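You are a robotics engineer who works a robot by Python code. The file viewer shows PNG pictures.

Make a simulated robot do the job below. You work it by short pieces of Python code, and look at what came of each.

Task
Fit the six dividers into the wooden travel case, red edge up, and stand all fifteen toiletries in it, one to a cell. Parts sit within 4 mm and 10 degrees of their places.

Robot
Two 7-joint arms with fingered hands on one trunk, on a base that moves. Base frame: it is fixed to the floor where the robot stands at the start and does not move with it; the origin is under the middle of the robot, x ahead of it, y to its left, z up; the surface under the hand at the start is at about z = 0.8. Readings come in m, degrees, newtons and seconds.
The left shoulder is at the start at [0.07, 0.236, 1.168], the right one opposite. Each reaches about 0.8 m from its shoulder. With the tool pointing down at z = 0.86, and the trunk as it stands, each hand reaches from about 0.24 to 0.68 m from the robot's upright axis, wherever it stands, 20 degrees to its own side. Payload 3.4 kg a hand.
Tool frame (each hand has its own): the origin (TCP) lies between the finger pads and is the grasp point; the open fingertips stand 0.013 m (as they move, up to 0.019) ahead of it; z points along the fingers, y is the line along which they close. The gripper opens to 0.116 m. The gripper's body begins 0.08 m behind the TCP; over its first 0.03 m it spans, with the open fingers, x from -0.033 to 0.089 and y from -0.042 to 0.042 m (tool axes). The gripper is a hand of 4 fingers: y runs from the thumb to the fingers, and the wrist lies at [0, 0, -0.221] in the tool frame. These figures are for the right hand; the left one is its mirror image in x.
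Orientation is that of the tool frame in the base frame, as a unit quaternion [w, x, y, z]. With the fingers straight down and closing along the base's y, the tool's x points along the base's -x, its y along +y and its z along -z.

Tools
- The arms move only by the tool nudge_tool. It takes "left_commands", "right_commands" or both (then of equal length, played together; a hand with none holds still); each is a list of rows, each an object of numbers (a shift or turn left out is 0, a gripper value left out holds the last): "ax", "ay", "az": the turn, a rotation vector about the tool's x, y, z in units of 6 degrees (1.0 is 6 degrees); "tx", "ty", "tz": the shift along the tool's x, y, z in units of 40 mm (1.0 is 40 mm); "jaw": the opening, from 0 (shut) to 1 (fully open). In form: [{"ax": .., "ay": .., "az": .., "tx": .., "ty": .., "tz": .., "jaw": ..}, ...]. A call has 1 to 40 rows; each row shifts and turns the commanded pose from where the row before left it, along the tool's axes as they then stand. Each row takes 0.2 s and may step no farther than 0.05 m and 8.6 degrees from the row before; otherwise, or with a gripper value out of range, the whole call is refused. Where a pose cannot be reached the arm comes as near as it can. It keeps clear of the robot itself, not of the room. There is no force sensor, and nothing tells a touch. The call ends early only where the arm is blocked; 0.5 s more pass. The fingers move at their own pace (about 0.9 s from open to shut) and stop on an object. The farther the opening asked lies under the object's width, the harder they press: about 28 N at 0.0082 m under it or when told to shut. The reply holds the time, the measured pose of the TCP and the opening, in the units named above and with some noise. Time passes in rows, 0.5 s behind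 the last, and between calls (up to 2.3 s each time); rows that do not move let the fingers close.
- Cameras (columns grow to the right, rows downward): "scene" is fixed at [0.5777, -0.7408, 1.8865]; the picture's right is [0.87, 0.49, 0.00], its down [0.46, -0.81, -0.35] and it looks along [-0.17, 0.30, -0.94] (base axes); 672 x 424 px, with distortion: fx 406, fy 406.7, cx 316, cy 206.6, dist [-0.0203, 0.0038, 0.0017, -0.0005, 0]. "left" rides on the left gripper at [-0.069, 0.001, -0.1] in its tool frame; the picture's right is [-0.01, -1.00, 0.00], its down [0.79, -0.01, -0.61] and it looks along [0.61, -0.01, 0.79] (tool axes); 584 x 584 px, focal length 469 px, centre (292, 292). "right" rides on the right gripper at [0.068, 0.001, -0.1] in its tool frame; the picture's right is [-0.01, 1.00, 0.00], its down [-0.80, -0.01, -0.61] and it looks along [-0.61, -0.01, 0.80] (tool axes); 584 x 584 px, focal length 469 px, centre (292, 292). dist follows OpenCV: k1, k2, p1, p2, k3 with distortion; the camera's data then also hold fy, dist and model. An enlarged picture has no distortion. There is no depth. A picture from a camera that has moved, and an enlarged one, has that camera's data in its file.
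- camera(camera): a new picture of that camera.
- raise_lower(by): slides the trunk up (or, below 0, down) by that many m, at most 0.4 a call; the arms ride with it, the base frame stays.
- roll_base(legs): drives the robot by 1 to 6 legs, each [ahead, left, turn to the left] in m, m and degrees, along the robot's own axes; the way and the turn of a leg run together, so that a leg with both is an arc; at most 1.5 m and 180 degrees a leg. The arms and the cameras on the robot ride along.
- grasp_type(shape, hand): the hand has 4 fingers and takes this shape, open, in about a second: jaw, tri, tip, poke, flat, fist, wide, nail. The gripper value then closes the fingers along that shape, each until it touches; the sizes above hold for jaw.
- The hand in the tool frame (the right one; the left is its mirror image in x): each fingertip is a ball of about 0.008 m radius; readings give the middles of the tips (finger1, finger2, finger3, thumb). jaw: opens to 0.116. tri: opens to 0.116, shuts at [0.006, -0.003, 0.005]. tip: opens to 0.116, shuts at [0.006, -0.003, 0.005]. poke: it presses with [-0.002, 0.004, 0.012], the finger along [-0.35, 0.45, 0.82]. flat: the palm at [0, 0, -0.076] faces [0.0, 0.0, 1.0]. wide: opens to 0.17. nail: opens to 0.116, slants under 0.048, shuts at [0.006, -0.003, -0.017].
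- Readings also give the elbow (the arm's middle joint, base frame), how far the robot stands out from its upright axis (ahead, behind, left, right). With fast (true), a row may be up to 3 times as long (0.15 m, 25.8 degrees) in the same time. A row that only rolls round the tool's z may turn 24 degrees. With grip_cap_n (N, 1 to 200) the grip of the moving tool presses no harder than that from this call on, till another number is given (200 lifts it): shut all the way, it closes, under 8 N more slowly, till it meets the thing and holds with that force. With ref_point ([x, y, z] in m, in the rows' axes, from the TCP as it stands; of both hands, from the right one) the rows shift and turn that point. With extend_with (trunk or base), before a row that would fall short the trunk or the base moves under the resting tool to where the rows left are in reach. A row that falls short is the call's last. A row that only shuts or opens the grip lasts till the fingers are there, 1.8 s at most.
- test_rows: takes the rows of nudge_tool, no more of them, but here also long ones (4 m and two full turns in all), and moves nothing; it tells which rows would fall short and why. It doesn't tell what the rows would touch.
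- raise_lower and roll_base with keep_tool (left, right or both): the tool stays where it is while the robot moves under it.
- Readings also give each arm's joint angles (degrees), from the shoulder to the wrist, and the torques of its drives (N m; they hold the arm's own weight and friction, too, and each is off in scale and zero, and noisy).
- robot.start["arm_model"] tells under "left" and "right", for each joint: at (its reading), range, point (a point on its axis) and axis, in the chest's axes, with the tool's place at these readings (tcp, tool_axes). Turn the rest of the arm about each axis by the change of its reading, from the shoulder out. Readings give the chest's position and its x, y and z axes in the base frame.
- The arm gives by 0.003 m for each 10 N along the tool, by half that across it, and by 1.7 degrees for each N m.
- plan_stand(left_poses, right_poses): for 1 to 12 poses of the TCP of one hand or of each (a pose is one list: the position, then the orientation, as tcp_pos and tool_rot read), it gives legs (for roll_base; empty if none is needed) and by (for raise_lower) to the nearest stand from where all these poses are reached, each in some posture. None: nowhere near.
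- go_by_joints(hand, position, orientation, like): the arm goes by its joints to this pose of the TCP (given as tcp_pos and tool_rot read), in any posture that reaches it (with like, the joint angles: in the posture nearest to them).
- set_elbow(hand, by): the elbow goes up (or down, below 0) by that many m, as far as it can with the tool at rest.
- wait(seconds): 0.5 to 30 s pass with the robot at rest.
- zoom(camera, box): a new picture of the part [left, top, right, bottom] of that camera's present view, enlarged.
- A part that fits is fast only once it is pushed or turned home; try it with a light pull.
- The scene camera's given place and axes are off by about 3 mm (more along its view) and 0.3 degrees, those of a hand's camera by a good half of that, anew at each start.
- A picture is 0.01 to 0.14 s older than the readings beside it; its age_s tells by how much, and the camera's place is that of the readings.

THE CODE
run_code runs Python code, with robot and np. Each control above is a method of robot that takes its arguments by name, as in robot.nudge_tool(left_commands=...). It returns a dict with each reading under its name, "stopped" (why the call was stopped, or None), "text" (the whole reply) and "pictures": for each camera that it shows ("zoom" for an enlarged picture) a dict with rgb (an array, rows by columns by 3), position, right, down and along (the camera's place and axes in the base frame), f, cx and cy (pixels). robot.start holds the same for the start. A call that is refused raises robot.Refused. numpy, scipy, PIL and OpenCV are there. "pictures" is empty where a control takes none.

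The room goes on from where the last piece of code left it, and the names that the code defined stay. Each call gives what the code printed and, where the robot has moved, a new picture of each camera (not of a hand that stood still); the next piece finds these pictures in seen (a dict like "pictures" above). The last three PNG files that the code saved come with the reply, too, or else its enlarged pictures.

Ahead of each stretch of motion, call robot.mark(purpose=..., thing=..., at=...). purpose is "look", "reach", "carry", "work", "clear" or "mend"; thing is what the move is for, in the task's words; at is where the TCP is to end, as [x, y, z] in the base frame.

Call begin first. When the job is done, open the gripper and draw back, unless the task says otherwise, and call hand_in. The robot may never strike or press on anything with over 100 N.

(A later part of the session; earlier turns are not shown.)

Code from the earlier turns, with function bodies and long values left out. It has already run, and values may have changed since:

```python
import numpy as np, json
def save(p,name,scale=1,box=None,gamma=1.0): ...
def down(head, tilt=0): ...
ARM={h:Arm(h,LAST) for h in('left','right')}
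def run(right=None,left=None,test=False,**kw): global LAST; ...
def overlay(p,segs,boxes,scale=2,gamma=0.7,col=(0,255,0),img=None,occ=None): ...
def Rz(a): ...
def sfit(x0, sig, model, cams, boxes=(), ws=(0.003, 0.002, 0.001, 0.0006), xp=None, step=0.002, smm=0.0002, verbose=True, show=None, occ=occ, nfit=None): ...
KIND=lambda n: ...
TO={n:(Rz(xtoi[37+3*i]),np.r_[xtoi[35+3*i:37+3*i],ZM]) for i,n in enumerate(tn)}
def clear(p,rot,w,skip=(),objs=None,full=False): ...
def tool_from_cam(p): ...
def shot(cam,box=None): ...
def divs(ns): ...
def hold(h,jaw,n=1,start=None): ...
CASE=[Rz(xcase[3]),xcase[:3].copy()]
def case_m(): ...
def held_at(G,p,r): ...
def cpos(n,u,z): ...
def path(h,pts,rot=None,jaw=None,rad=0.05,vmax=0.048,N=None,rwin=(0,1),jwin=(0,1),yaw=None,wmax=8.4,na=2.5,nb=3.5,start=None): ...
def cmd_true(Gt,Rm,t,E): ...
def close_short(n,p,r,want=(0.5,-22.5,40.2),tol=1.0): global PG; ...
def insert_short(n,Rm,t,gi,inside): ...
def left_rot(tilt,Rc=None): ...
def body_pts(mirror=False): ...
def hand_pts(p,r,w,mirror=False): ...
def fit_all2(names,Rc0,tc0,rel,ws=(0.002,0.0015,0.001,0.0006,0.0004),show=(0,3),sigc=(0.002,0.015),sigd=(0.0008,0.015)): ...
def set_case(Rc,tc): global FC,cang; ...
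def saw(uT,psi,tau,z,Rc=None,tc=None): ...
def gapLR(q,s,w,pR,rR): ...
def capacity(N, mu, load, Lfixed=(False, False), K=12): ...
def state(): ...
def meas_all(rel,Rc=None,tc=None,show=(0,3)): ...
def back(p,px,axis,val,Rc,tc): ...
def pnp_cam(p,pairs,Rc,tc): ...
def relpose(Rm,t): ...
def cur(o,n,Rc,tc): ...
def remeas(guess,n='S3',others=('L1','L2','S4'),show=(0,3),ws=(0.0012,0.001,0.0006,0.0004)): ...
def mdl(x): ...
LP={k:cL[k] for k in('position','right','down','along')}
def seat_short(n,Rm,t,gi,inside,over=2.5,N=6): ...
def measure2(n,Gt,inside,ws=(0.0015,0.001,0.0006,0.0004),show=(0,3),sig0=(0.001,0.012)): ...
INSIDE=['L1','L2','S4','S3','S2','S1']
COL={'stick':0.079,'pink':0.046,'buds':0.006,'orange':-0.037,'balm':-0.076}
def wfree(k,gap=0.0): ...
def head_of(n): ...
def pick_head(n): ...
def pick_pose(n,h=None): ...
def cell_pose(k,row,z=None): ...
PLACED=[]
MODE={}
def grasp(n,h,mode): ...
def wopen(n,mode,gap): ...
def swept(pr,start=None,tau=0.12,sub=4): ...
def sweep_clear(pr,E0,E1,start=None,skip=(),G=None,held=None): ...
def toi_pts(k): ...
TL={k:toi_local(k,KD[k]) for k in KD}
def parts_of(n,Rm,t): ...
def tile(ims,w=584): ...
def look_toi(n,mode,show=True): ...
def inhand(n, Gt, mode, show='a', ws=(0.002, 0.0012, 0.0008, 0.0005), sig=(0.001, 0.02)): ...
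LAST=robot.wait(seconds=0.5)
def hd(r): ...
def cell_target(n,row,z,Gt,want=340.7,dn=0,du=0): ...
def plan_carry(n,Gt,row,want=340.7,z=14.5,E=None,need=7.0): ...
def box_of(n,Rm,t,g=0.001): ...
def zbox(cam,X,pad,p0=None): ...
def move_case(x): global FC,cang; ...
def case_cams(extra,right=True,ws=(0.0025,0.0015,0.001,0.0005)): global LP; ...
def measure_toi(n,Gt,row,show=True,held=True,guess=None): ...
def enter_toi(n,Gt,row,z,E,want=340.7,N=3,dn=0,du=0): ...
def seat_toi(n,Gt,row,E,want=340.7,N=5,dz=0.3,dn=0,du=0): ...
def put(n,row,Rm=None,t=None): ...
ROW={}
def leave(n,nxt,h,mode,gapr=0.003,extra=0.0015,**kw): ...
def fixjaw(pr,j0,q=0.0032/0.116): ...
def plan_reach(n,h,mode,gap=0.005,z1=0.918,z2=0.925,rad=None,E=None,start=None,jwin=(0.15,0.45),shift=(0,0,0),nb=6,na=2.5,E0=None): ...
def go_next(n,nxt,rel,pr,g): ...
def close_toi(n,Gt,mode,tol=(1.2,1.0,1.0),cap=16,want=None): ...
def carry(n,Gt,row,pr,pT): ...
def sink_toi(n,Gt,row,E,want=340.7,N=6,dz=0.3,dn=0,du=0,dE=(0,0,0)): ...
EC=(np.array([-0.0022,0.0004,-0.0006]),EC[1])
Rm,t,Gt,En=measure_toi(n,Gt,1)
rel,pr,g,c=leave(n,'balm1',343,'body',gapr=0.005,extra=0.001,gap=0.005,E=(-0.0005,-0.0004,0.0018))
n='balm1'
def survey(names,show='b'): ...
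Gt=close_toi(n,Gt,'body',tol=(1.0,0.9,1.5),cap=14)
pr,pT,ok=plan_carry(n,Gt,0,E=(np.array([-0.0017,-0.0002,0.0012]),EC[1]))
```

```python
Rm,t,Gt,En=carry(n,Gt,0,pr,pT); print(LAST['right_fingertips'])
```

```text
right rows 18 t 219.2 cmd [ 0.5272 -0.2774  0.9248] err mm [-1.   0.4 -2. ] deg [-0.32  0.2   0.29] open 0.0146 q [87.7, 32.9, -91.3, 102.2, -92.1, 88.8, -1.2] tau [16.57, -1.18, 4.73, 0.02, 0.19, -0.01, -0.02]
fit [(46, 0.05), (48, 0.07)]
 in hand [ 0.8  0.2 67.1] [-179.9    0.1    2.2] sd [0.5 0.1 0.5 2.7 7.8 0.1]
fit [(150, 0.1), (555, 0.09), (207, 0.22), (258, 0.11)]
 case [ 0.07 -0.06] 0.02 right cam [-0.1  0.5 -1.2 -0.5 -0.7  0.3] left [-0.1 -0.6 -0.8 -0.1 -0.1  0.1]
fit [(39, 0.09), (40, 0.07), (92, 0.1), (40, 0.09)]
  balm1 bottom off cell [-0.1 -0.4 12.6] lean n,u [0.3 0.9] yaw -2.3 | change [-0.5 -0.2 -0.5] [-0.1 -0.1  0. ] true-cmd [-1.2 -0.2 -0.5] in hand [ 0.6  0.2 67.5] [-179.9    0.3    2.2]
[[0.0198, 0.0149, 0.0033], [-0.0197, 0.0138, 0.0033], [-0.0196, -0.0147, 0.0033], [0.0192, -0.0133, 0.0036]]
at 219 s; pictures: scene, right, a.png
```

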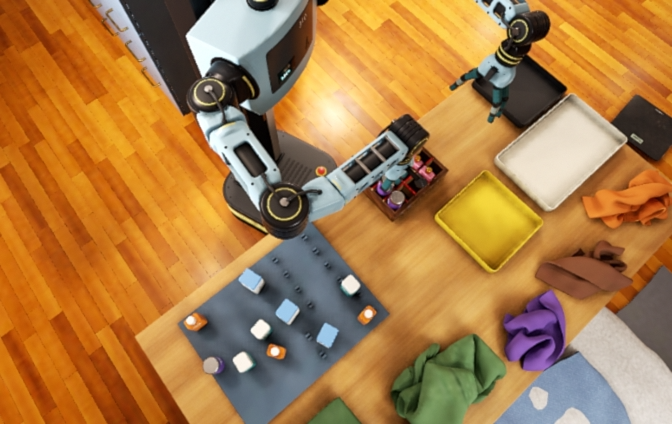

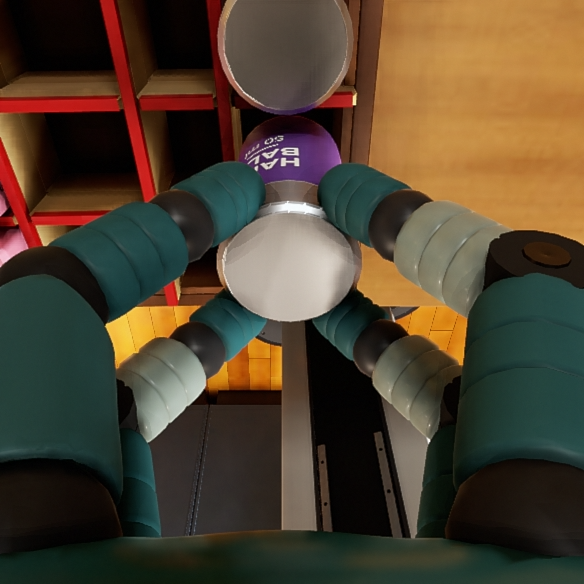

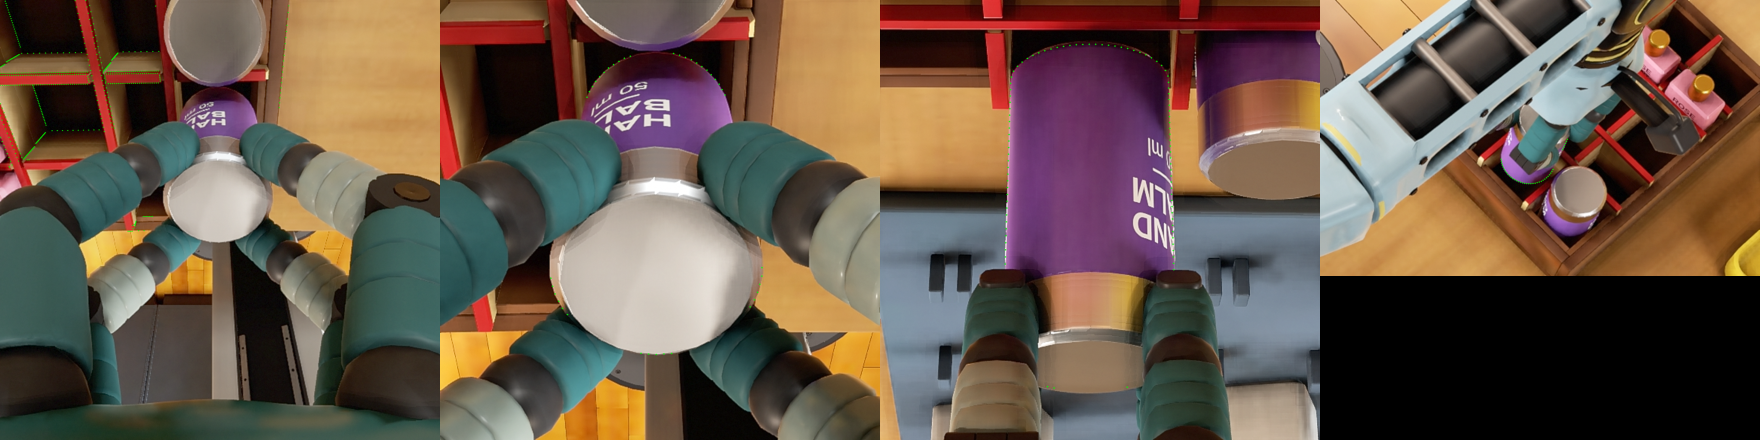

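```python
def down_check(n,Gt,row):
    A=ARM['right']; Rm,t=held_at(Gt,np.array(LAST['right_tcp_pos'])+[0,0,0.001],A.r)
    C,M,oc=case_cams(box_of(n,Rm,t,0.003)); p,r=tool_from_cam(C[0]); Rm,t=held_at(Gt,p,r); Rc=CASE[0].T@Rm
    print(' ',n,'bottom off cell',np.round(CASE[0].T@(t-cpos(0.045*row,COL[KIND(n)],0))*1000,1),'lean',np.round(np.degrees(Rc[:2,2]),1),'true-cmd',np.round((p-A.p)*1000,1))
    V=np.concatenate([q[0] for q in parts_of(n,Rm,t)]); V=V[V[:,2]>CASE[1][2]]
    save(tile([overlay(C[0],*M,occ=oc),shot('left',zbox('left',V,25))['rgb'],shot('scene',zbox('scene',V,8))['rgb']],500),'a')
    return Rm,t,(p-A.p,r*A.r.inv())
F=sink_toi(n,Gt,0,(np.array([-0.0013,-0.0002,-0.0002]),En[1]),dz=0.0)
Rm,t,En=down_check(n,Gt,0)
put(n,0,Rm,t); rel,pr,g,c=leave(n,'balm2',343,'body',gapr=0.005,extra=0.001,gap=0.005,E=(-0.0005,-0.0006,0.0024))
```

```text
right rows 6 t 221.1 cmd [ 0.5268 -0.2779  0.8797] err mm [-0.1  0.1  0.6] deg [-0.08  0.18  0.16] open 0.0146 q [83.5, 33.2, -93.8, 101.8, -96.7, 83.7, -1.5] tau [15.99, -0.64, 4.66, 0.85, 0.1, -0.12, 0.02]
 force [ 0.1 -0.4  0.7]
fit [(107, 0.1), (572, 0.09), (150, 0.22), (201, 0.14)]
 case [ 0.01 -0.06] 0.01 right cam [ 0.9  0.9  0.3 -0.5 -1.3  0.2] left [-0.1 -0.2 -0.1 -0.3  0.2 -0.2]
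  balm1 bottom off cell [  0.6   0.9 -29.9] lean [ 0.1 -0.1] true-cmd [-0.3  0.2  2.1]
release opening 36.5 {'balm1': 4.7, 'balm3': 8.7, 'L1': 14.2, 'L2': 14.3}
balm2 19 rows; jaw 36.5 clearance [(0, 4.5, 'balm1'), (1, 4.5, 'balm1'), (2, 5.7, 'balm1'), (17, 8.3, 'balm2'), (18, 4.8, 'balm2'), (19, 4.6, 'balm2'), (20, 4.8, 'balm2'), (21, 4.8, 'balm2')]
at 221 s; pictures: scene, right, a.png
```

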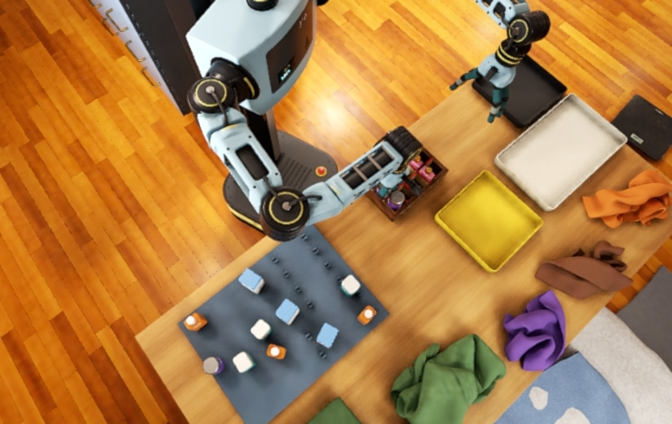

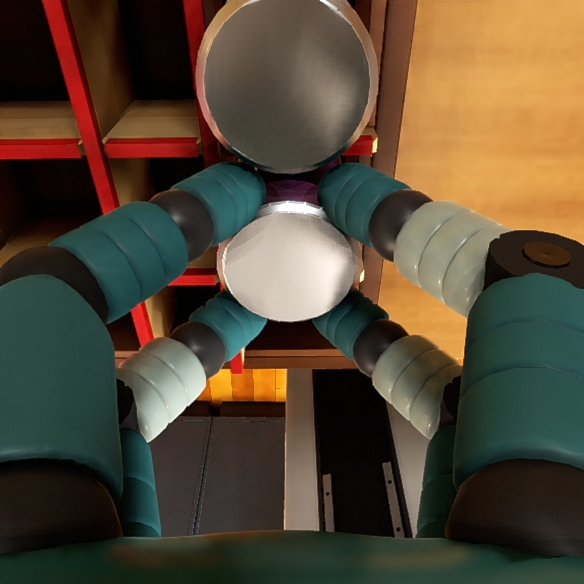

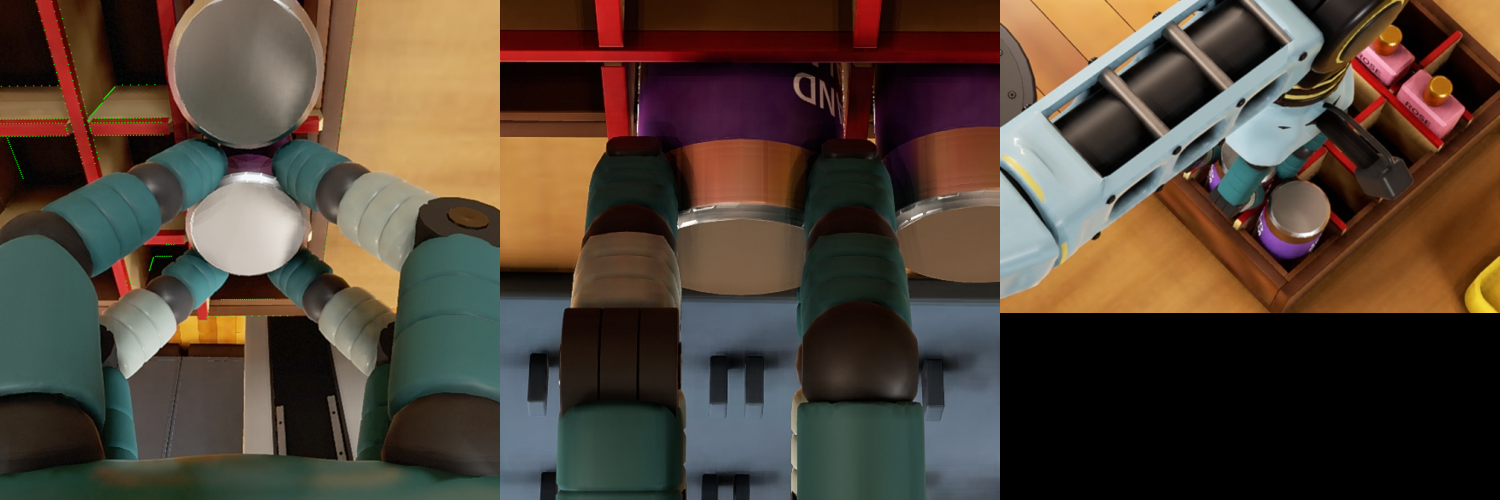

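```python
def leave(n,nxt,h,mode,gapr=0.005,extra=0.001,low=0.0,w=None,**kw):
    A=ARM['right']; w=w or wopen(n,MODE[n],gapr)+extra; p=A.p-[0,0,low]; st=(p,A.r,w/0.116)
    print('release opening',round(w*1000,1),clear(p+En[0],A.r,w-extra,full=True),'if 2.5 wider',clear(p+En[0],A.r,w+0.0025,full=True))
    pr,g,c=plan_reach(nxt,h,mode,start=st,**kw); return ([(p,A.r,A.jaw)] if low else [])+[st],pr,g,c
rel,pr,g,c=leave(n,'balm2',343,'body',low=0.002,gap=0.005,E=(-0.0005,-0.0006,0.0024))
t_=run(rel+pr,test=True)
if 'every row is in reach' in t_['text'] and c.min()>2:
    go_next('balm1','balm2',rel,pr,g); n='balm2'
    survey(['balm1']); p,r,Gt=look_toi(n,'body')
```

```text
release opening 36.5 {'balm1': 4.7, 'balm3': 8.7, 'L1': 12.3, 'L2': 12.3} if 2.5 wider {'balm1': 6.2, 'balm3': 10.0, 'L1': 12.4, 'L2': 12.4}
balm2 19 rows; jaw 36.5 clearance [(0, 4.5, 'balm1'), (1, 4.5, 'balm1'), (2, 5.0, 'balm1'), (17, 8.4, 'balm2'), (18, 4.8, 'balm2'), (19, 4.6, 'balm2'), (20, 4.8, 'balm2'), (21, 4.8, 'balm2')]
every row is in reach
right fingertips at the last pose, as now bent (base frame): [[0.387, -0.904, 0.872], [0.351, -0.892, 0.872], [0.359, -0.865, 0.872], [0.395, -0.877, 0.872]]
right rows 2 t 222.6 cmd [ 0.5268 -0.2779  0.8777] err mm [-0.4  0.9  0.5] deg [-0.08  0.18  0.16] open 0.0382 q [83.2, 33.2, -94.0, 101.9, -97.0, 83.5, -1.3] tau [15.89, -0.69, 4.42, 0.65, 0.06, -0.11, 0.03]
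right rows 19 t 227.8 cmd [ 0.3736 -0.884   0.8742] err mm [-3.  -1.9  1.5] deg [-0.18  0.29  0.31] open 0.0378 q [77.8, 98.8, -93.3, 67.0, -82.2, 76.5, -105.8] tau [4.19, 1.69, 4.0, -0.62, 0.09, -0.03, 0.04]
fit [(583, 0.09), (721, 0.14), (628, 0.13)]
 case [-0.09  0.12] -0.03 right cam [ 0. -0.  0.  0. -0. -0.] left [ 0.2  0.8  0.9  0.3 -0.2  0.2]
fit [(71, 0.07), (68, 0.19)]
  placed balm1 off [ -0.3   0.4 -31.9] yaw -2.3 sd [0.1 0.1 0.1]
fit [(229, 0.13), (108, 0.08)]
cam [0.2 2.4 1.1 0.9 0.6 0.5] obj [ 0.04 -0.22] 0.0 true-cmd [-3.1 -0.5  2.3] in hand [ 2.6 -0.6 66.9] [-179.9    0.     4.1] {'balm2': 4.3, 'stick2': 7.9, 'orange1': 67.9, 'stick1': 68.1}
at 228 s; pictures: scene, right, b.png, a.png
```

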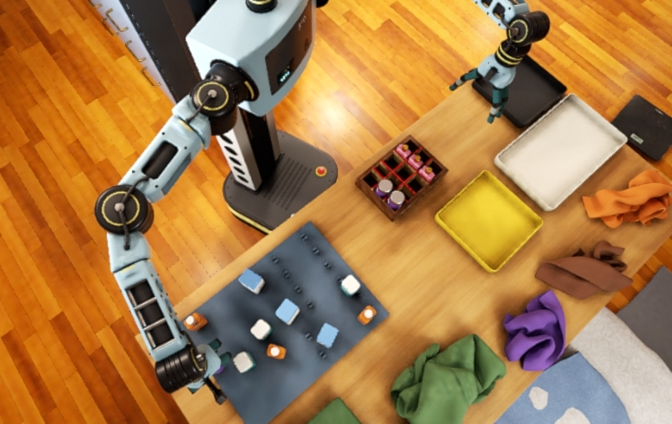

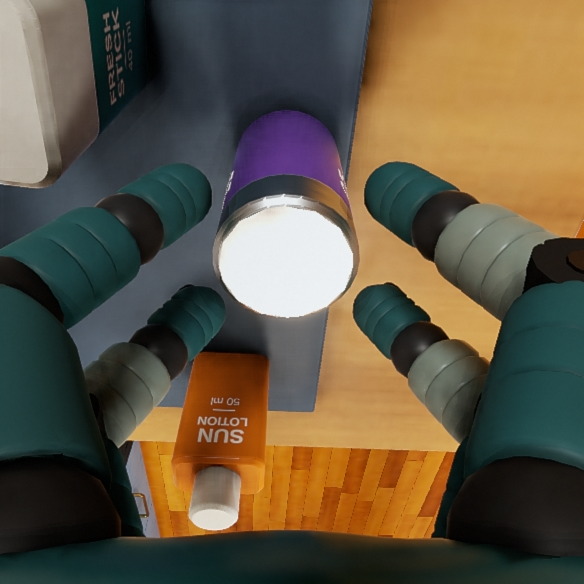

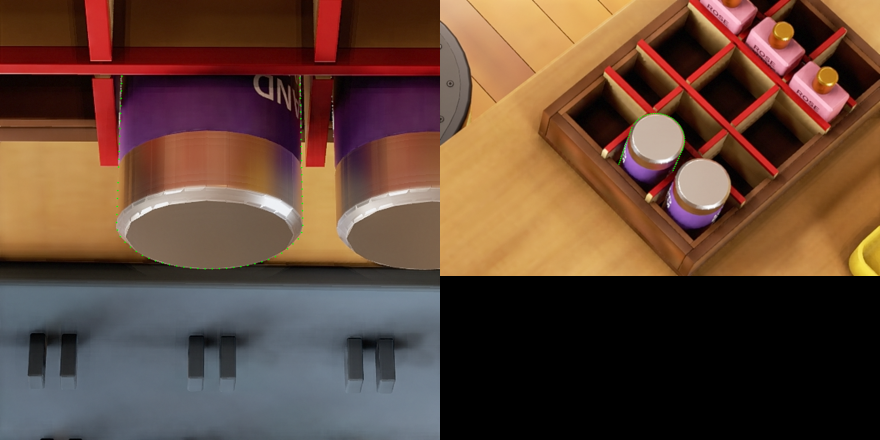

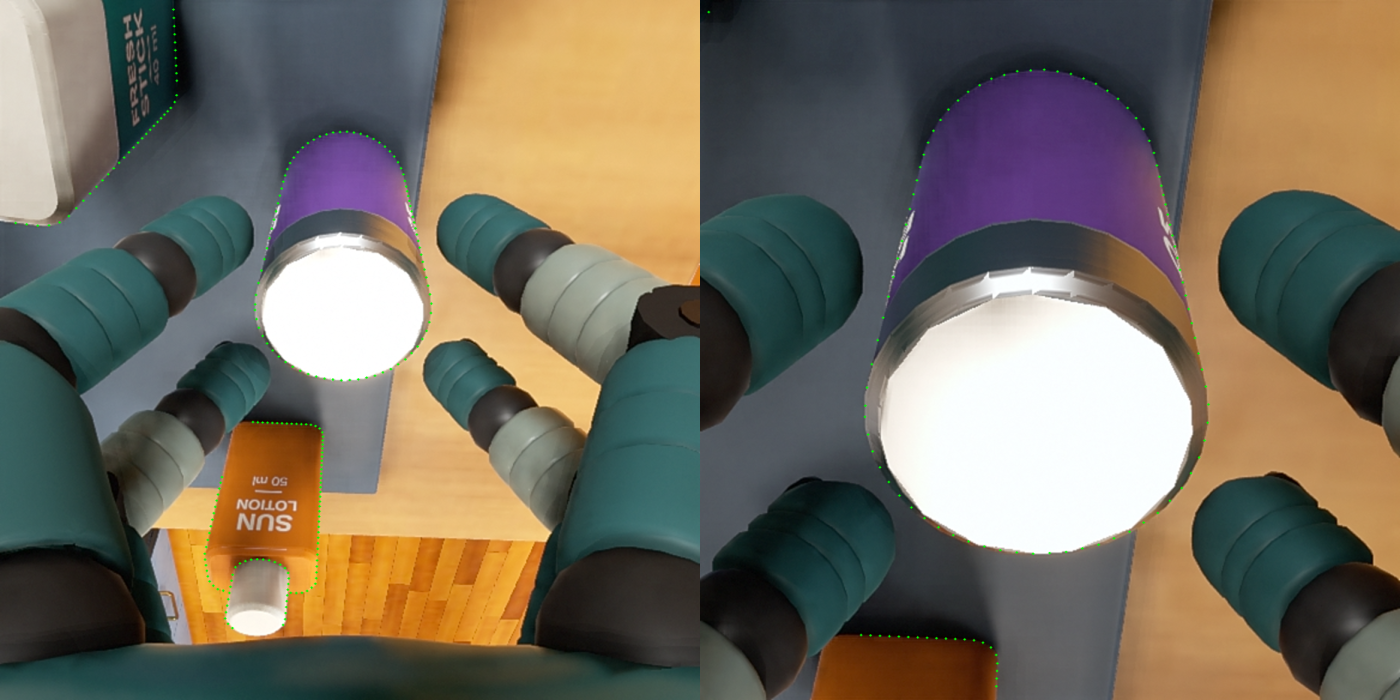

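```python
Gt=close_toi(n,Gt,'body',tol=(1.0,0.9,1.5),cap=14)
pr,pT,ok=plan_carry(n,Gt,-1,z=15,E=(np.array([-0.0012,-0.0002,0.0]),EC[1]))
if ok and np.abs(Gt[1][:2]).max()<0.002 and 0.013<LAST['right_opening']<0.02:
    Rm,t,Gt,En=carry(n,Gt,-1,pr,pT)
```

```text
right rows 3 t 229.5 cmd [ 0.3761 -0.8848  0.8742] err mm [-1.7 -0.6  1.3] deg [-0.07  0.28  0.31] open 0.0195 q [77.7, 98.1, -93.4, 66.3, -82.1, 76.5, -105.8] tau [3.95, 2.02, 4.36, -1.04, 0.17, -0.12, 0.01]
[[0.0189, 0.0151, 0.0032], [-0.019, 0.0146, 0.0037], [-0.0191, -0.0163, 0.0041], [0.019, -0.0149, 0.0026]]
fit [(52, 0.09), (50, 0.07)]
 in hand [ 0.6 -0.6 65.9] [-178.7    1.4    4.1] sd [0.6 0.2 0.6 3.3 8.4 0.1]
balm2 20 rows, heading 343 -> 341 top 0.9 0.885 ok True [(17, 9.9, '*balm1'), (18, 6.4, '*balm1'), (19, 6.4, '*balm1'), (20, 4.8, '*L1'), (21, 4.8, '*L1'), (22, 4.8, '*L1')]
right rows 20 t 234.9 cmd [ 0.4855 -0.2629  0.9251] err mm [-1.6  0.  -1.6] deg [0.04 0.06 0.18] open 0.0178 q [81.9, 33.2, -84.5, 110.4, -94.5, 94.0, 6.2] tau [15.26, -0.57, 4.72, 0.65, 0.16, -0.02, 0.02]
fit [(52, 0.08), (51, 0.07)]
 in hand [ 0.7 -0.4 66.5] [-178.6    1.8    4.1] sd [0.5 0.1 0.5 2.8 7.4 0.1]
fit [(148, 0.09), (557, 0.09), (433, 0.17), (412, 0.13)]
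 case [ 0.02 -0.03] 0.01 right cam [-0.1 -0.3  0.4  0.5  0.4  0.3] left [-0.1 -0.7 -0.8  0.1 -0.2  0.1]
fit [(54, 0.11), (53, 0.08), (92, 0.08), (37, 0.12)]
  balm2 bottom off cell [-0.9  0.9 14.2] lean n,u [0.9 0.2] yaw -4.1 | change [0.7 0.6 0.8] [-0.8  1.   0. ] true-cmd [-1.8  0.7 -1.2] in hand [ 0.8 -0.4 65.6] [-179.3    0.7    4.1]
at 235 s; pictures: scene, right, a.png
```

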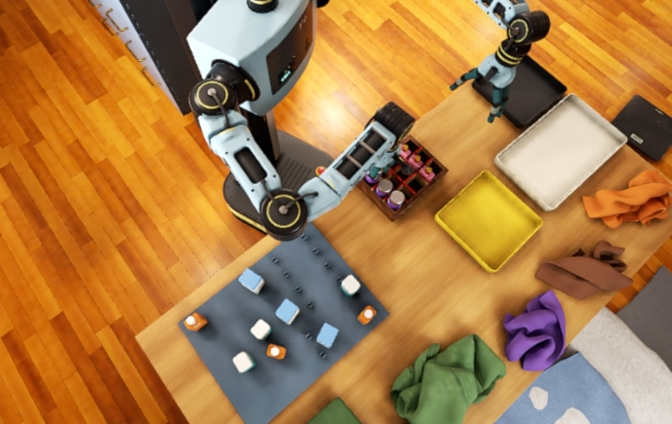

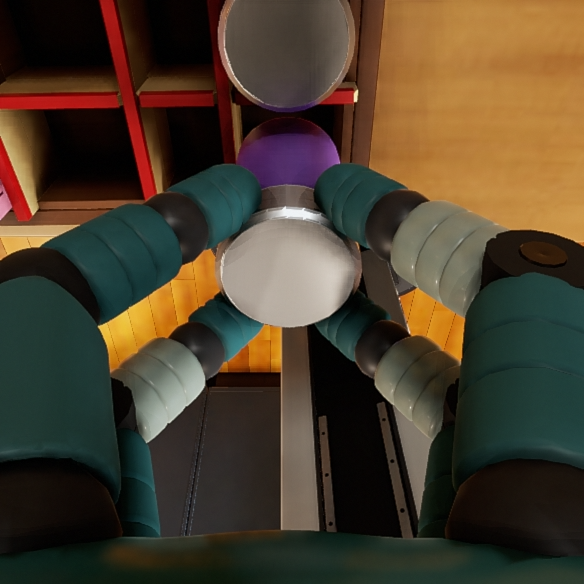

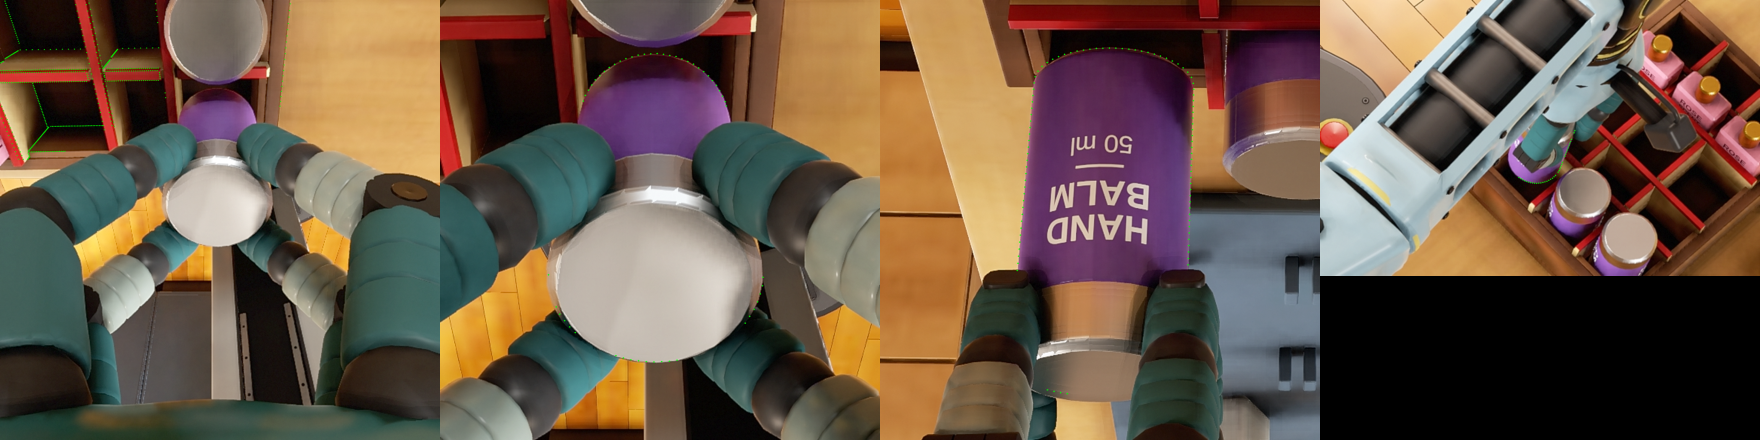

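```python
F=sink_toi(n,Gt,-1,(np.array([-0.0014,0.0005,0.0006]),En[1]),dz=0.0)
Rm,t,En=down_check(n,Gt,-1); put(n,-1,Rm,t)
# release clearance for an orange in the middle cell, by hand heading and grip
TO['orangeA']=cell_pose('orange',1); TO['orangeB']=cell_pose('orange',0); TO['orangeC']=cell_pose('orange',-1)
for h in range(190,320,10):
    s_=down(h); g_=TO['orangeB'][1]+[0,0,0.0750]-s_.apply([0.019,0,0])
    print(h,[clear(g_,s_,w_,skip=('orangeB',),full=True) for w_ in (0.0,0.014,0.028)])
for k in 'ABC': TO.pop('orange'+k)
```

```text
right rows 6 t 236.6 cmd [ 0.4847 -0.2638  0.877 ] err mm [-2.4 -0.8 -0.8] deg [-0.06  0.51  0.08] open 0.0178 q [78.5, 33.4, -89.3, 109.9, -100.1, 88.7, 6.2] tau [14.51, -1.08, 4.3, 1.66, -0.02, -0.11, 0.08]
 force [ 0.2 -0.7  1.4]
fit [(72, 0.11), (552, 0.09), (366, 0.18), (339, 0.13)]
 case [-0.01 -0.03] 0.01 right cam [-0.1  0.5  0.4 -0.5 -0.2  0.2] left [-0.  -0.2 -0.1 -0.3  0.1 -0.1]
  balm2 bottom off cell [ -1.   -1.5 -31.5] lean [0.2 0.3] true-cmd [-2.5 -0.3  1.3]
190 [{'orangeA': -8.0, 'balm1': 4.2, 'orangeC': 16.3, 'balm3': 19.2}, {'orangeA': -10.6, 'balm1': 0.1, 'orangeC': 13.8, 'balm3': 15.1}, {'orangeA': -14.9, 'balm1': -3.8, 'balm3': 9.9, 'orangeC': 13.0}]
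200 [{'orangeA': -2.6, 'balm1': 5.4, 'orangeC': 15.2, 'balm3': 19.0}, {'orangeA': -7.6, 'balm1': 2.1, 'orangeC': 11.7, 'balm3': 14.8}, {'orangeA': -10.4, 'balm1': -0.6, 'balm3': 9.2, 'orangeC': 9.7}]
210 [{'orangeA': 2.8, 'balm1': 6.9, 'orangeC': 14.3, 'balm3': 18.7}, {'orangeA': -1.2, 'balm1': 4.4, 'orangeC': 9.9, 'balm3': 14.4}, {'orangeA': -5.8, 'balm1': 3.0, 'orangeC': 6.8, 'balm3': 8.7}]
220 [{'balm1': 8.5, 'orangeA': 8.6, 'orangeC': 13.5, 'balm3': 19.0}, {'orangeA': 5.1, 'balm1': 6.9, 'orangeC': 8.5, 'balm3': 14.8}, {'orangeA': 1.7, 'orangeC': 4.5, 'balm1': 6.7, 'balm3': 9.3}]
230 [{'balm1': 9.8, 'orangeA': 11.6, 'orangeC': 11.6, 'L2': 19.6}, {'orangeA': 7.6, 'orangeC': 7.6, 'balm1': 9.5, 'balm3': 16.0}, {'orangeA': 3.2, 'orangeC': 3.2, 'balm1': 10.4, 'balm3': 10.9}]
240 [{'orangeA': 10.4, 'orangeC': 10.4, 'balm1': 11.2, 'L2': 20.1}, {'orangeA': 5.8, 'orangeC': 5.8, 'balm1': 12.0, 'balm3': 17.8}, {'orangeA': 1.8, 'orangeC': 1.8, 'balm3': 13.5, 'balm1': 14.1}]
250 [{'orangeC': 9.9, 'orangeA': 9.9, 'balm1': 12.6, 'L1': 22.0}, {'orangeC': 5.1, 'orangeA': 5.1, 'balm1': 14.5, 'L1': 19.9}, {'orangeC': 0.8, 'orangeA': 0.8, 'balm3': 16.8, 'balm1': 17.5}]
260 [{'orangeC': 10.3, 'orangeA': 10.3, 'balm1': 11.3, 'L1': 20.1}, {'orangeC': 5.6, 'orangeA': 5.6, 'balm1': 12.2, 'L1': 19.4}, {'orangeC': 1.6, 'orangeA': 1.6, 'balm1': 14.3, 'balm2': 16.2}]
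270 [{'balm1': 9.9, 'orangeC': 11.4, 'orangeA': 11.4, 'L1': 19.4}, {'orangeC': 7.3, 'orangeA': 7.3, 'balm1': 9.6, 'balm2': 18.4}, {'orangeC': 3.1, 'orangeA': 3.1, 'balm1': 10.6, 'balm2': 13.5}]
280 [{'balm1': 8.6, 'orangeC': 9.6, 'orangeA': 13.2, 'L1': 19.4}, {'orangeC': 6.0, 'balm1': 7.0, 'orangeA': 8.3, 'balm2': 17.0}, {'orangeC': 2.8, 'orangeA': 4.3, 'balm1': 6.9, 'balm2': 11.7}]
290 [{'orangeC': 3.6, 'balm1': 6.9, 'orangeA': 14.2, 'L1': 19.5}, {'orangeC': -0.3, 'balm1': 4.5, 'orangeA': 9.6, 'balm2': 16.5}, {'orangeC': -4.8, 'balm1': 3.2, 'orangeA': 6.4, 'balm2': 10.9}]
300 [{'orangeC': -1.8, 'balm1': 5.5, 'orangeA': 15.1, 'L1': 19.4}, {'orangeC': -7.0, 'balm1': 2.2, 'orangeA': 11.4, 'balm2': 16.7}, {'orangeC': -10.4, 'balm1': -0.5, 'orangeA': 9.3, 'balm2': 11.3}]
310 [{'orangeC': -7.5, 'balm1': 4.3, 'orangeA': 16.1, 'S3': 19.6}, {'orangeC': -10.6, 'balm1': 0.2, 'orangeA': 13.5, 'balm2': 17.8}, {'orangeC': -14.9, 'balm1': -3.7, 'orangeA': 12.5, 'balm2': 12.7}]
at 237 s; pictures: scene, right, a.png
```

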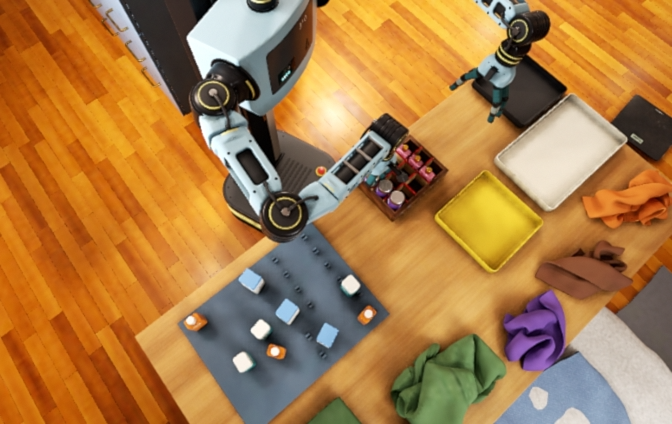

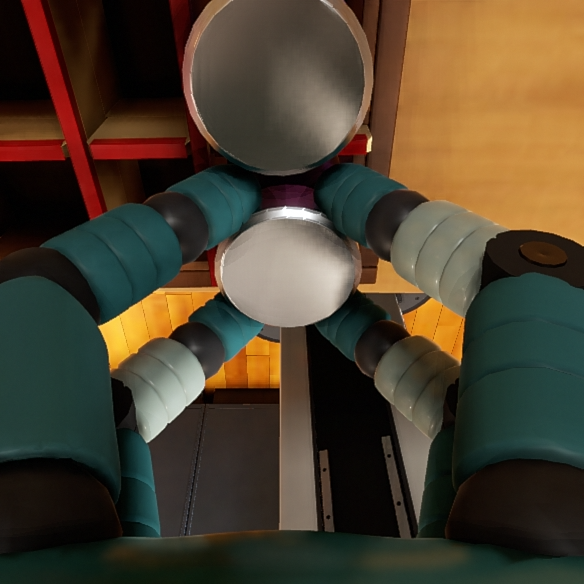

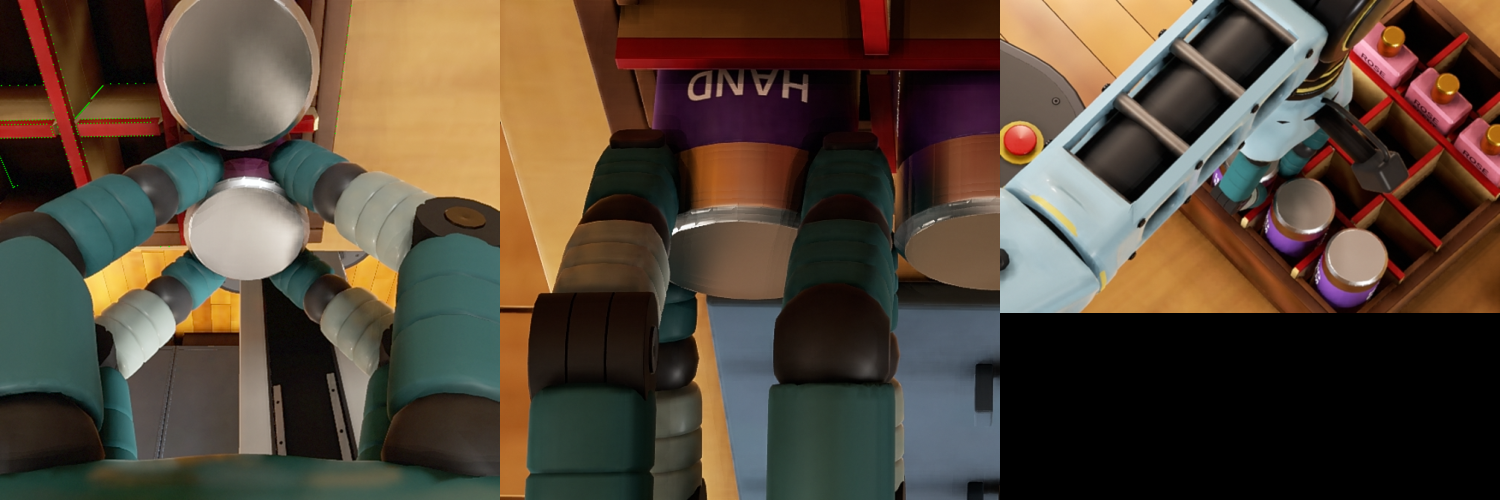

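```python
rel,pr,g,c=leave(n,'orange1',339,'cap',gap=0.006,E=(-0.0012,-0.0005,0.0024))
t_=run(rel+pr,test=True)
if 'every row is in reach' in t_['text'] and c.min()>2:
    go_next('balm2','orange1',rel,pr,g); n='orange1'
    survey(['balm2']); p,r,Gt=look_toi(n,'cap')
```

```text
release opening 36.5 {'balm2': 4.6, 'balm1': 9.0, 'L1': 10.3, 'S4': 10.3} if 2.5 wider {'balm2': 6.0, 'balm1': 10.2, 'L1': 10.3, 'S4': 10.4}
orange1 18 rows; jaw 32.2 clearance [(0, 4.4, 'balm2'), (1, 4.4, 'balm2'), (2, 4.8, 'balm2'), (16, 8.9, 'orange1'), (17, 5.6, 'orange1'), (18, 3.1, 'orange1'), (19, 3.1, 'orange1'), (20, 3.1, 'orange1')]
every row is in reach
right fingertips at the last pose, as now bent (base frame): [[0.271, -0.836, 0.88], [0.236, -0.824, 0.88], [0.246, -0.797, 0.88], [0.281, -0.81, 0.881]]
right rows 1 t 237.7 cmd [ 0.4847 -0.2638  0.877 ] err mm [-2.4 -0.8 -1. ] deg [-0.06  0.51  0.08] open 0.0392 q [78.5, 33.4, -89.3, 109.9, -100.1, 88.7, 6.1] tau [14.02, -0.63, 4.32, 1.15, 0.04, -0.08, 0.04]
right rows 18 t 242.6 cmd [ 0.2591 -0.8165  0.8827] err mm [1.2 1.9 2.1] deg [0.01 0.03 0.37] open 0.0318 q [82.0, 127.4, -97.6, 101.9, -88.0, 75.3, -95.1] tau [-3.78, 0.84, 4.43, -0.05, 0.07, -0.16, 0.09]
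fit [(567, 0.1), (662, 0.15), (575, 0.13)]
 case [-0.01  0.06] -0.01 right cam [-0.  0.  0.  0.  0. -0.] left [ 0.2  0.9  0.9  0.2 -0.1  0.1]
fit [(72, 0.07), (68, 0.13)]
  placed balm2 off [ -1.1  -1.3 -31.9] yaw -4.1 sd [0.1 0.1 0.1]
fit [(85, 0.05), (85, 0.04)]
cam [-0.2  0.7 -0.8  0.1 -0.2 -0.1] obj [-0.01 -0.08] -0.03 true-cmd [0.5 1.6 3.5] in hand [18.1  2.7 76.6] [-180.    -0.   -89.8] {'orange1': 3.3, 'buds1': 94.9, 'stick1': 114.6, 'stick2': 123.7}
at 243 s; pictures: scene, right, b.png, a.png
```

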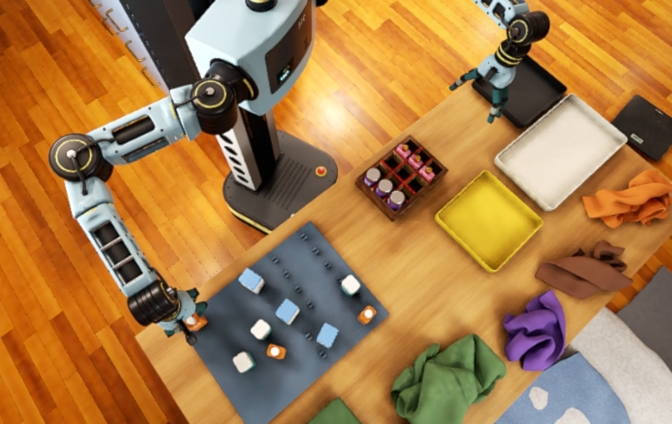

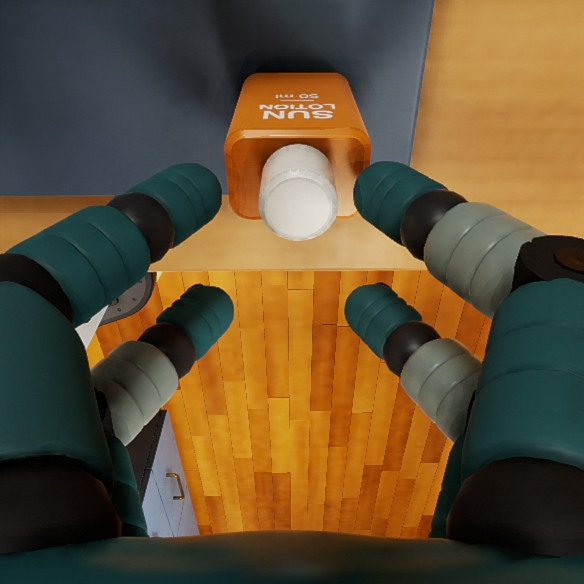

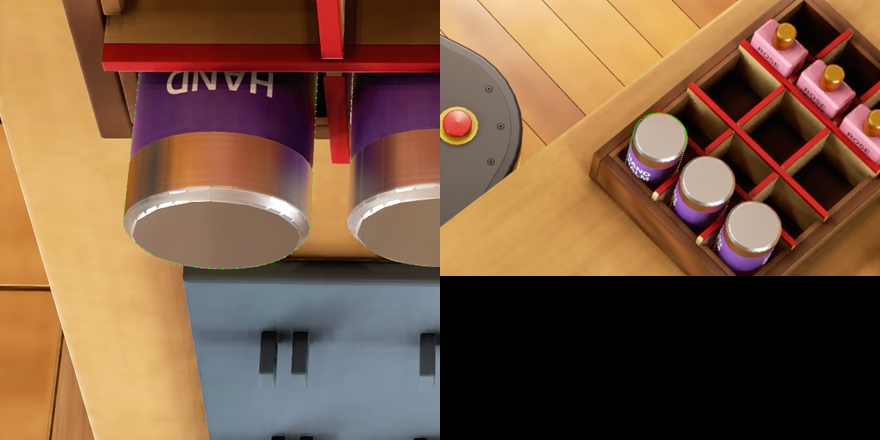

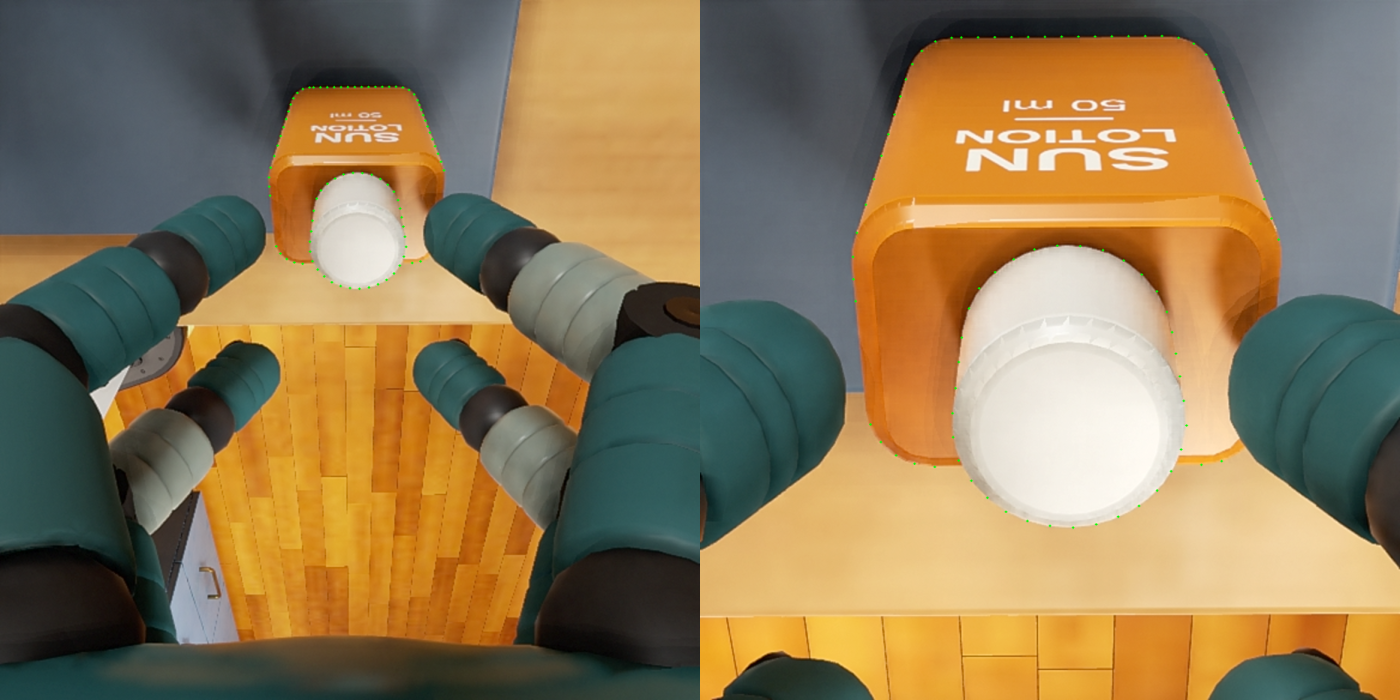

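```python
Gt=close_toi(n,Gt,'cap',tol=(1.0,0.9,1.0),cap=18)
pr,pT,ok=plan_carry(n,Gt,-1,want=251,z=15,E=(np.array([-0.0018,0.0003,-0.0006]),EC[1]))
_=run(pr,test=True)
```

```text
right rows 3 t 244.2 cmd [ 0.2582 -0.8191  0.8811] err mm [-1.  -0.   1.7] deg [0.01 0.03 0.37] open 0.0112 q [82.0, 127.2, -98.0, 101.0, -87.8, 74.9, -95.9] tau [-3.41, 0.23, 4.24, -0.24, 0.08, -0.13, 0.04]
[[0.0194, 0.0169, 0.0047], [-0.0183, 0.0085, 0.0052], [-0.0188, -0.0059, 0.0042], [0.0194, -0.0168, 0.005]]
fit [(89, 0.06), (89, 0.05)]
 in hand [18.3  0.1 74.4] [-180.    -0.   -89.8] sd [ 0.1  0.2  0.4  2.7  2.6 10.5]
orange1 22 rows, heading 339 -> 251 top 0.9 0.905 ok True [(20, 5.4, '*balm2'), (21, 4.9, '*balm2'), (22, 4.7, '*L1'), (23, 4.7, '*L1'), (24, 4.7, '*L1')]
every row is in reach
right fingertips at the last pose, as now bent (base frame): [[0.48, -0.222, 0.928], [0.501, -0.189, 0.928], [0.514, -0.193, 0.928], [0.512, -0.233, 0.928]]
at 244 s; pictures: scene, right, a.png
```

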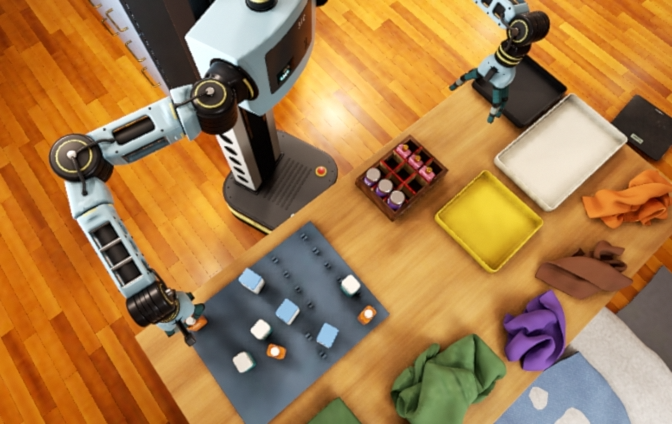

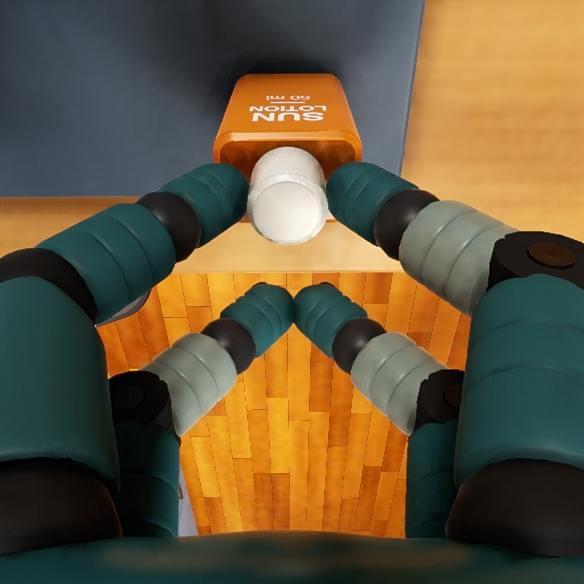

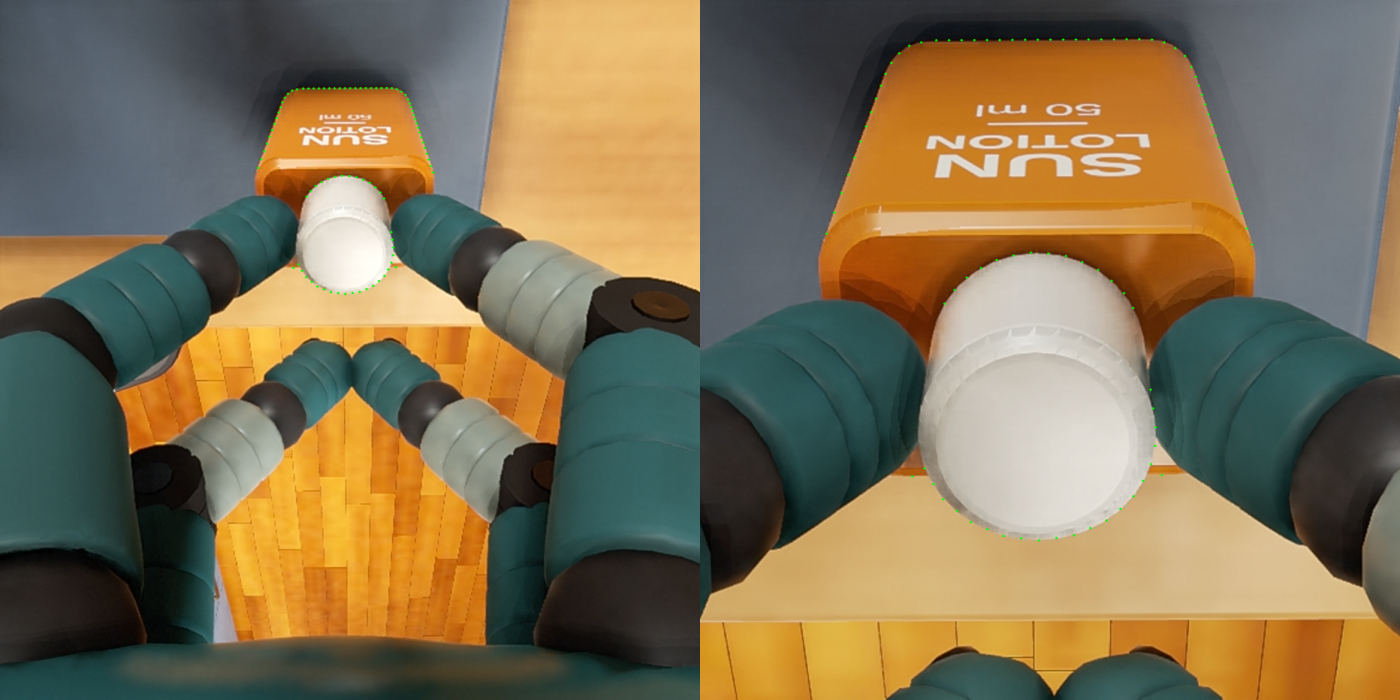

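```python
def plan_carry(n,Gt,row,want=340.7,z=15,E=None,need=7.5,dn=0,du=0):
    A=ARM['right']; E=EC if E is None else E; pT,rT=cmd_true(Gt,*cell_target(n,row,z,Gt,want,dn,du),E); dz=Gt[1][2]
    e0=np.array(LAST['right_tcp_pos'])-A.p; res=[]
    for zb1,zb2,r1,r2 in[(0.885,0.885,(0.05,0.06),(0.06,0.02)),(0.900,0.885,(0.04,0.05),(0.06,0.02)),(0.900,0.905,(0.04,0.05),(0.05,0.025)),(0.908,0.908,(0.03,0.04),(0.04,0.02)),(0.908,0.915,(0.03,0.04),(0.035,0.02)),(0.915,0.915,(0.025,0.035),(0.03,0.02)),(0.915,0.925,(0.025,0.035),(0.03,0.022)),(0.925,0.925,(0.025,0.03),(0.025,0.02))]:
        pr=path('right',[np.r_[A.p[:2],zb1+dz],np.r_[pT[:2],zb2+dz],pT],rT,rad=[r1,r2],rwin=(0.2,0.80),na=3,nb=5.5,yaw=hd(rT)-hd(A.r),jaw=0.0)
        sim=[(q,s,LAST['right_opening']/0.116+(0.06 if MODE[n]=='cap' else 0)) for q,s,j in pr]
        c,who=sweep_clear(sim,e0,E[0],start=(A.p,A.r,sim[0][2]),G=Gt,held=n,skip=INSIDE)
        c2,_=sweep_clear(sim[-6:],E[0],E[0],start=sim[-7],G=Gt,held=n,skip=list(TO))
        lim=np.full(len(c),need); lim[:5]=np.minimum(need,c[0]-1.0); lim[-7:]=np.minimum(need,c[-1]-0.6)
        ok=np.all(c>=lim) and c2.min()>3.5
        if ok: break
    print(n,len(pr),'rows, heading',round(hd(A.r)),'->',round(hd(rT)),'top',zb1,zb2,'ok',ok,[(i,round(float(v),1),w_) for i,(v,w_) in enumerate(zip(c,who)) if v<10]); return pr,pT,ok
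pr,pT,ok=plan_carry(n,Gt,-1,want=251,E=(np.array([-0.0018,0.0003,-0.0006]),EC[1]))
if ok: Rm,t,Gt,En=carry(n,Gt,-1,hold('right',0.0)+pr,pT); print(LAST['right_fingertips'])
```

```text
orange1 23 rows, heading 339 -> 251 top 0.915 0.925 ok True [(21, 8.6, '*balm2'), (22, 7.9, '*balm2'), (23, 8.3, '*balm2'), (24, 8.5, '*balm2'), (25, 8.5, '*balm2')]
right rows 24 t 249.7 cmd [ 0.5039 -0.2097  0.9341] err mm [-1.7  3.2  1.4] deg [-0.01  0.08  0.18] open 0.0113 q [83.8, 22.0, -84.8, 100.9, -95.1, 93.6, 97.6] tau [15.79, -0.59, 4.92, 1.1, 0.13, -0.06, 0.05]
fit [(80, 0.06), (80, 0.05)]
 in hand [18.5 -0.9 74.1] [179.6   0.8 -90.8] sd [0.1 0.1 0.3 2.2 2.4 8.7]
fit [(136, 0.08), (536, 0.09), (502, 0.18), (486, 0.12)]
 case [ 0.01 -0.03] -0.0 right cam [-0.   0.1 -0.1  0.1  0.1 -0. ] left [-0.2 -0.8 -0.9  0.1 -0.1  0.1]
fit [(79, 0.08), (79, 0.07), (110, 0.05), (40, 0.04)]
  orange1 bottom off cell [-0.3  2.3 17.4] lean n,u [-0.5  0.2] yaw 1.1 | change [ 0.1  0.2 -0.5] [-0.1  0.1  0.1] true-cmd [-2.   2.6  2. ] in hand [18.5 -0.9 74.5] [179.5   0.7 -90.9]
[[0.0184, 0.015, 0.0036], [-0.0189, 0.0064, 0.0031], [-0.0192, -0.0036, 0.0041], [0.0185, -0.0127, 0.0033]]
at 250 s; pictures: scene, right, a.png
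```

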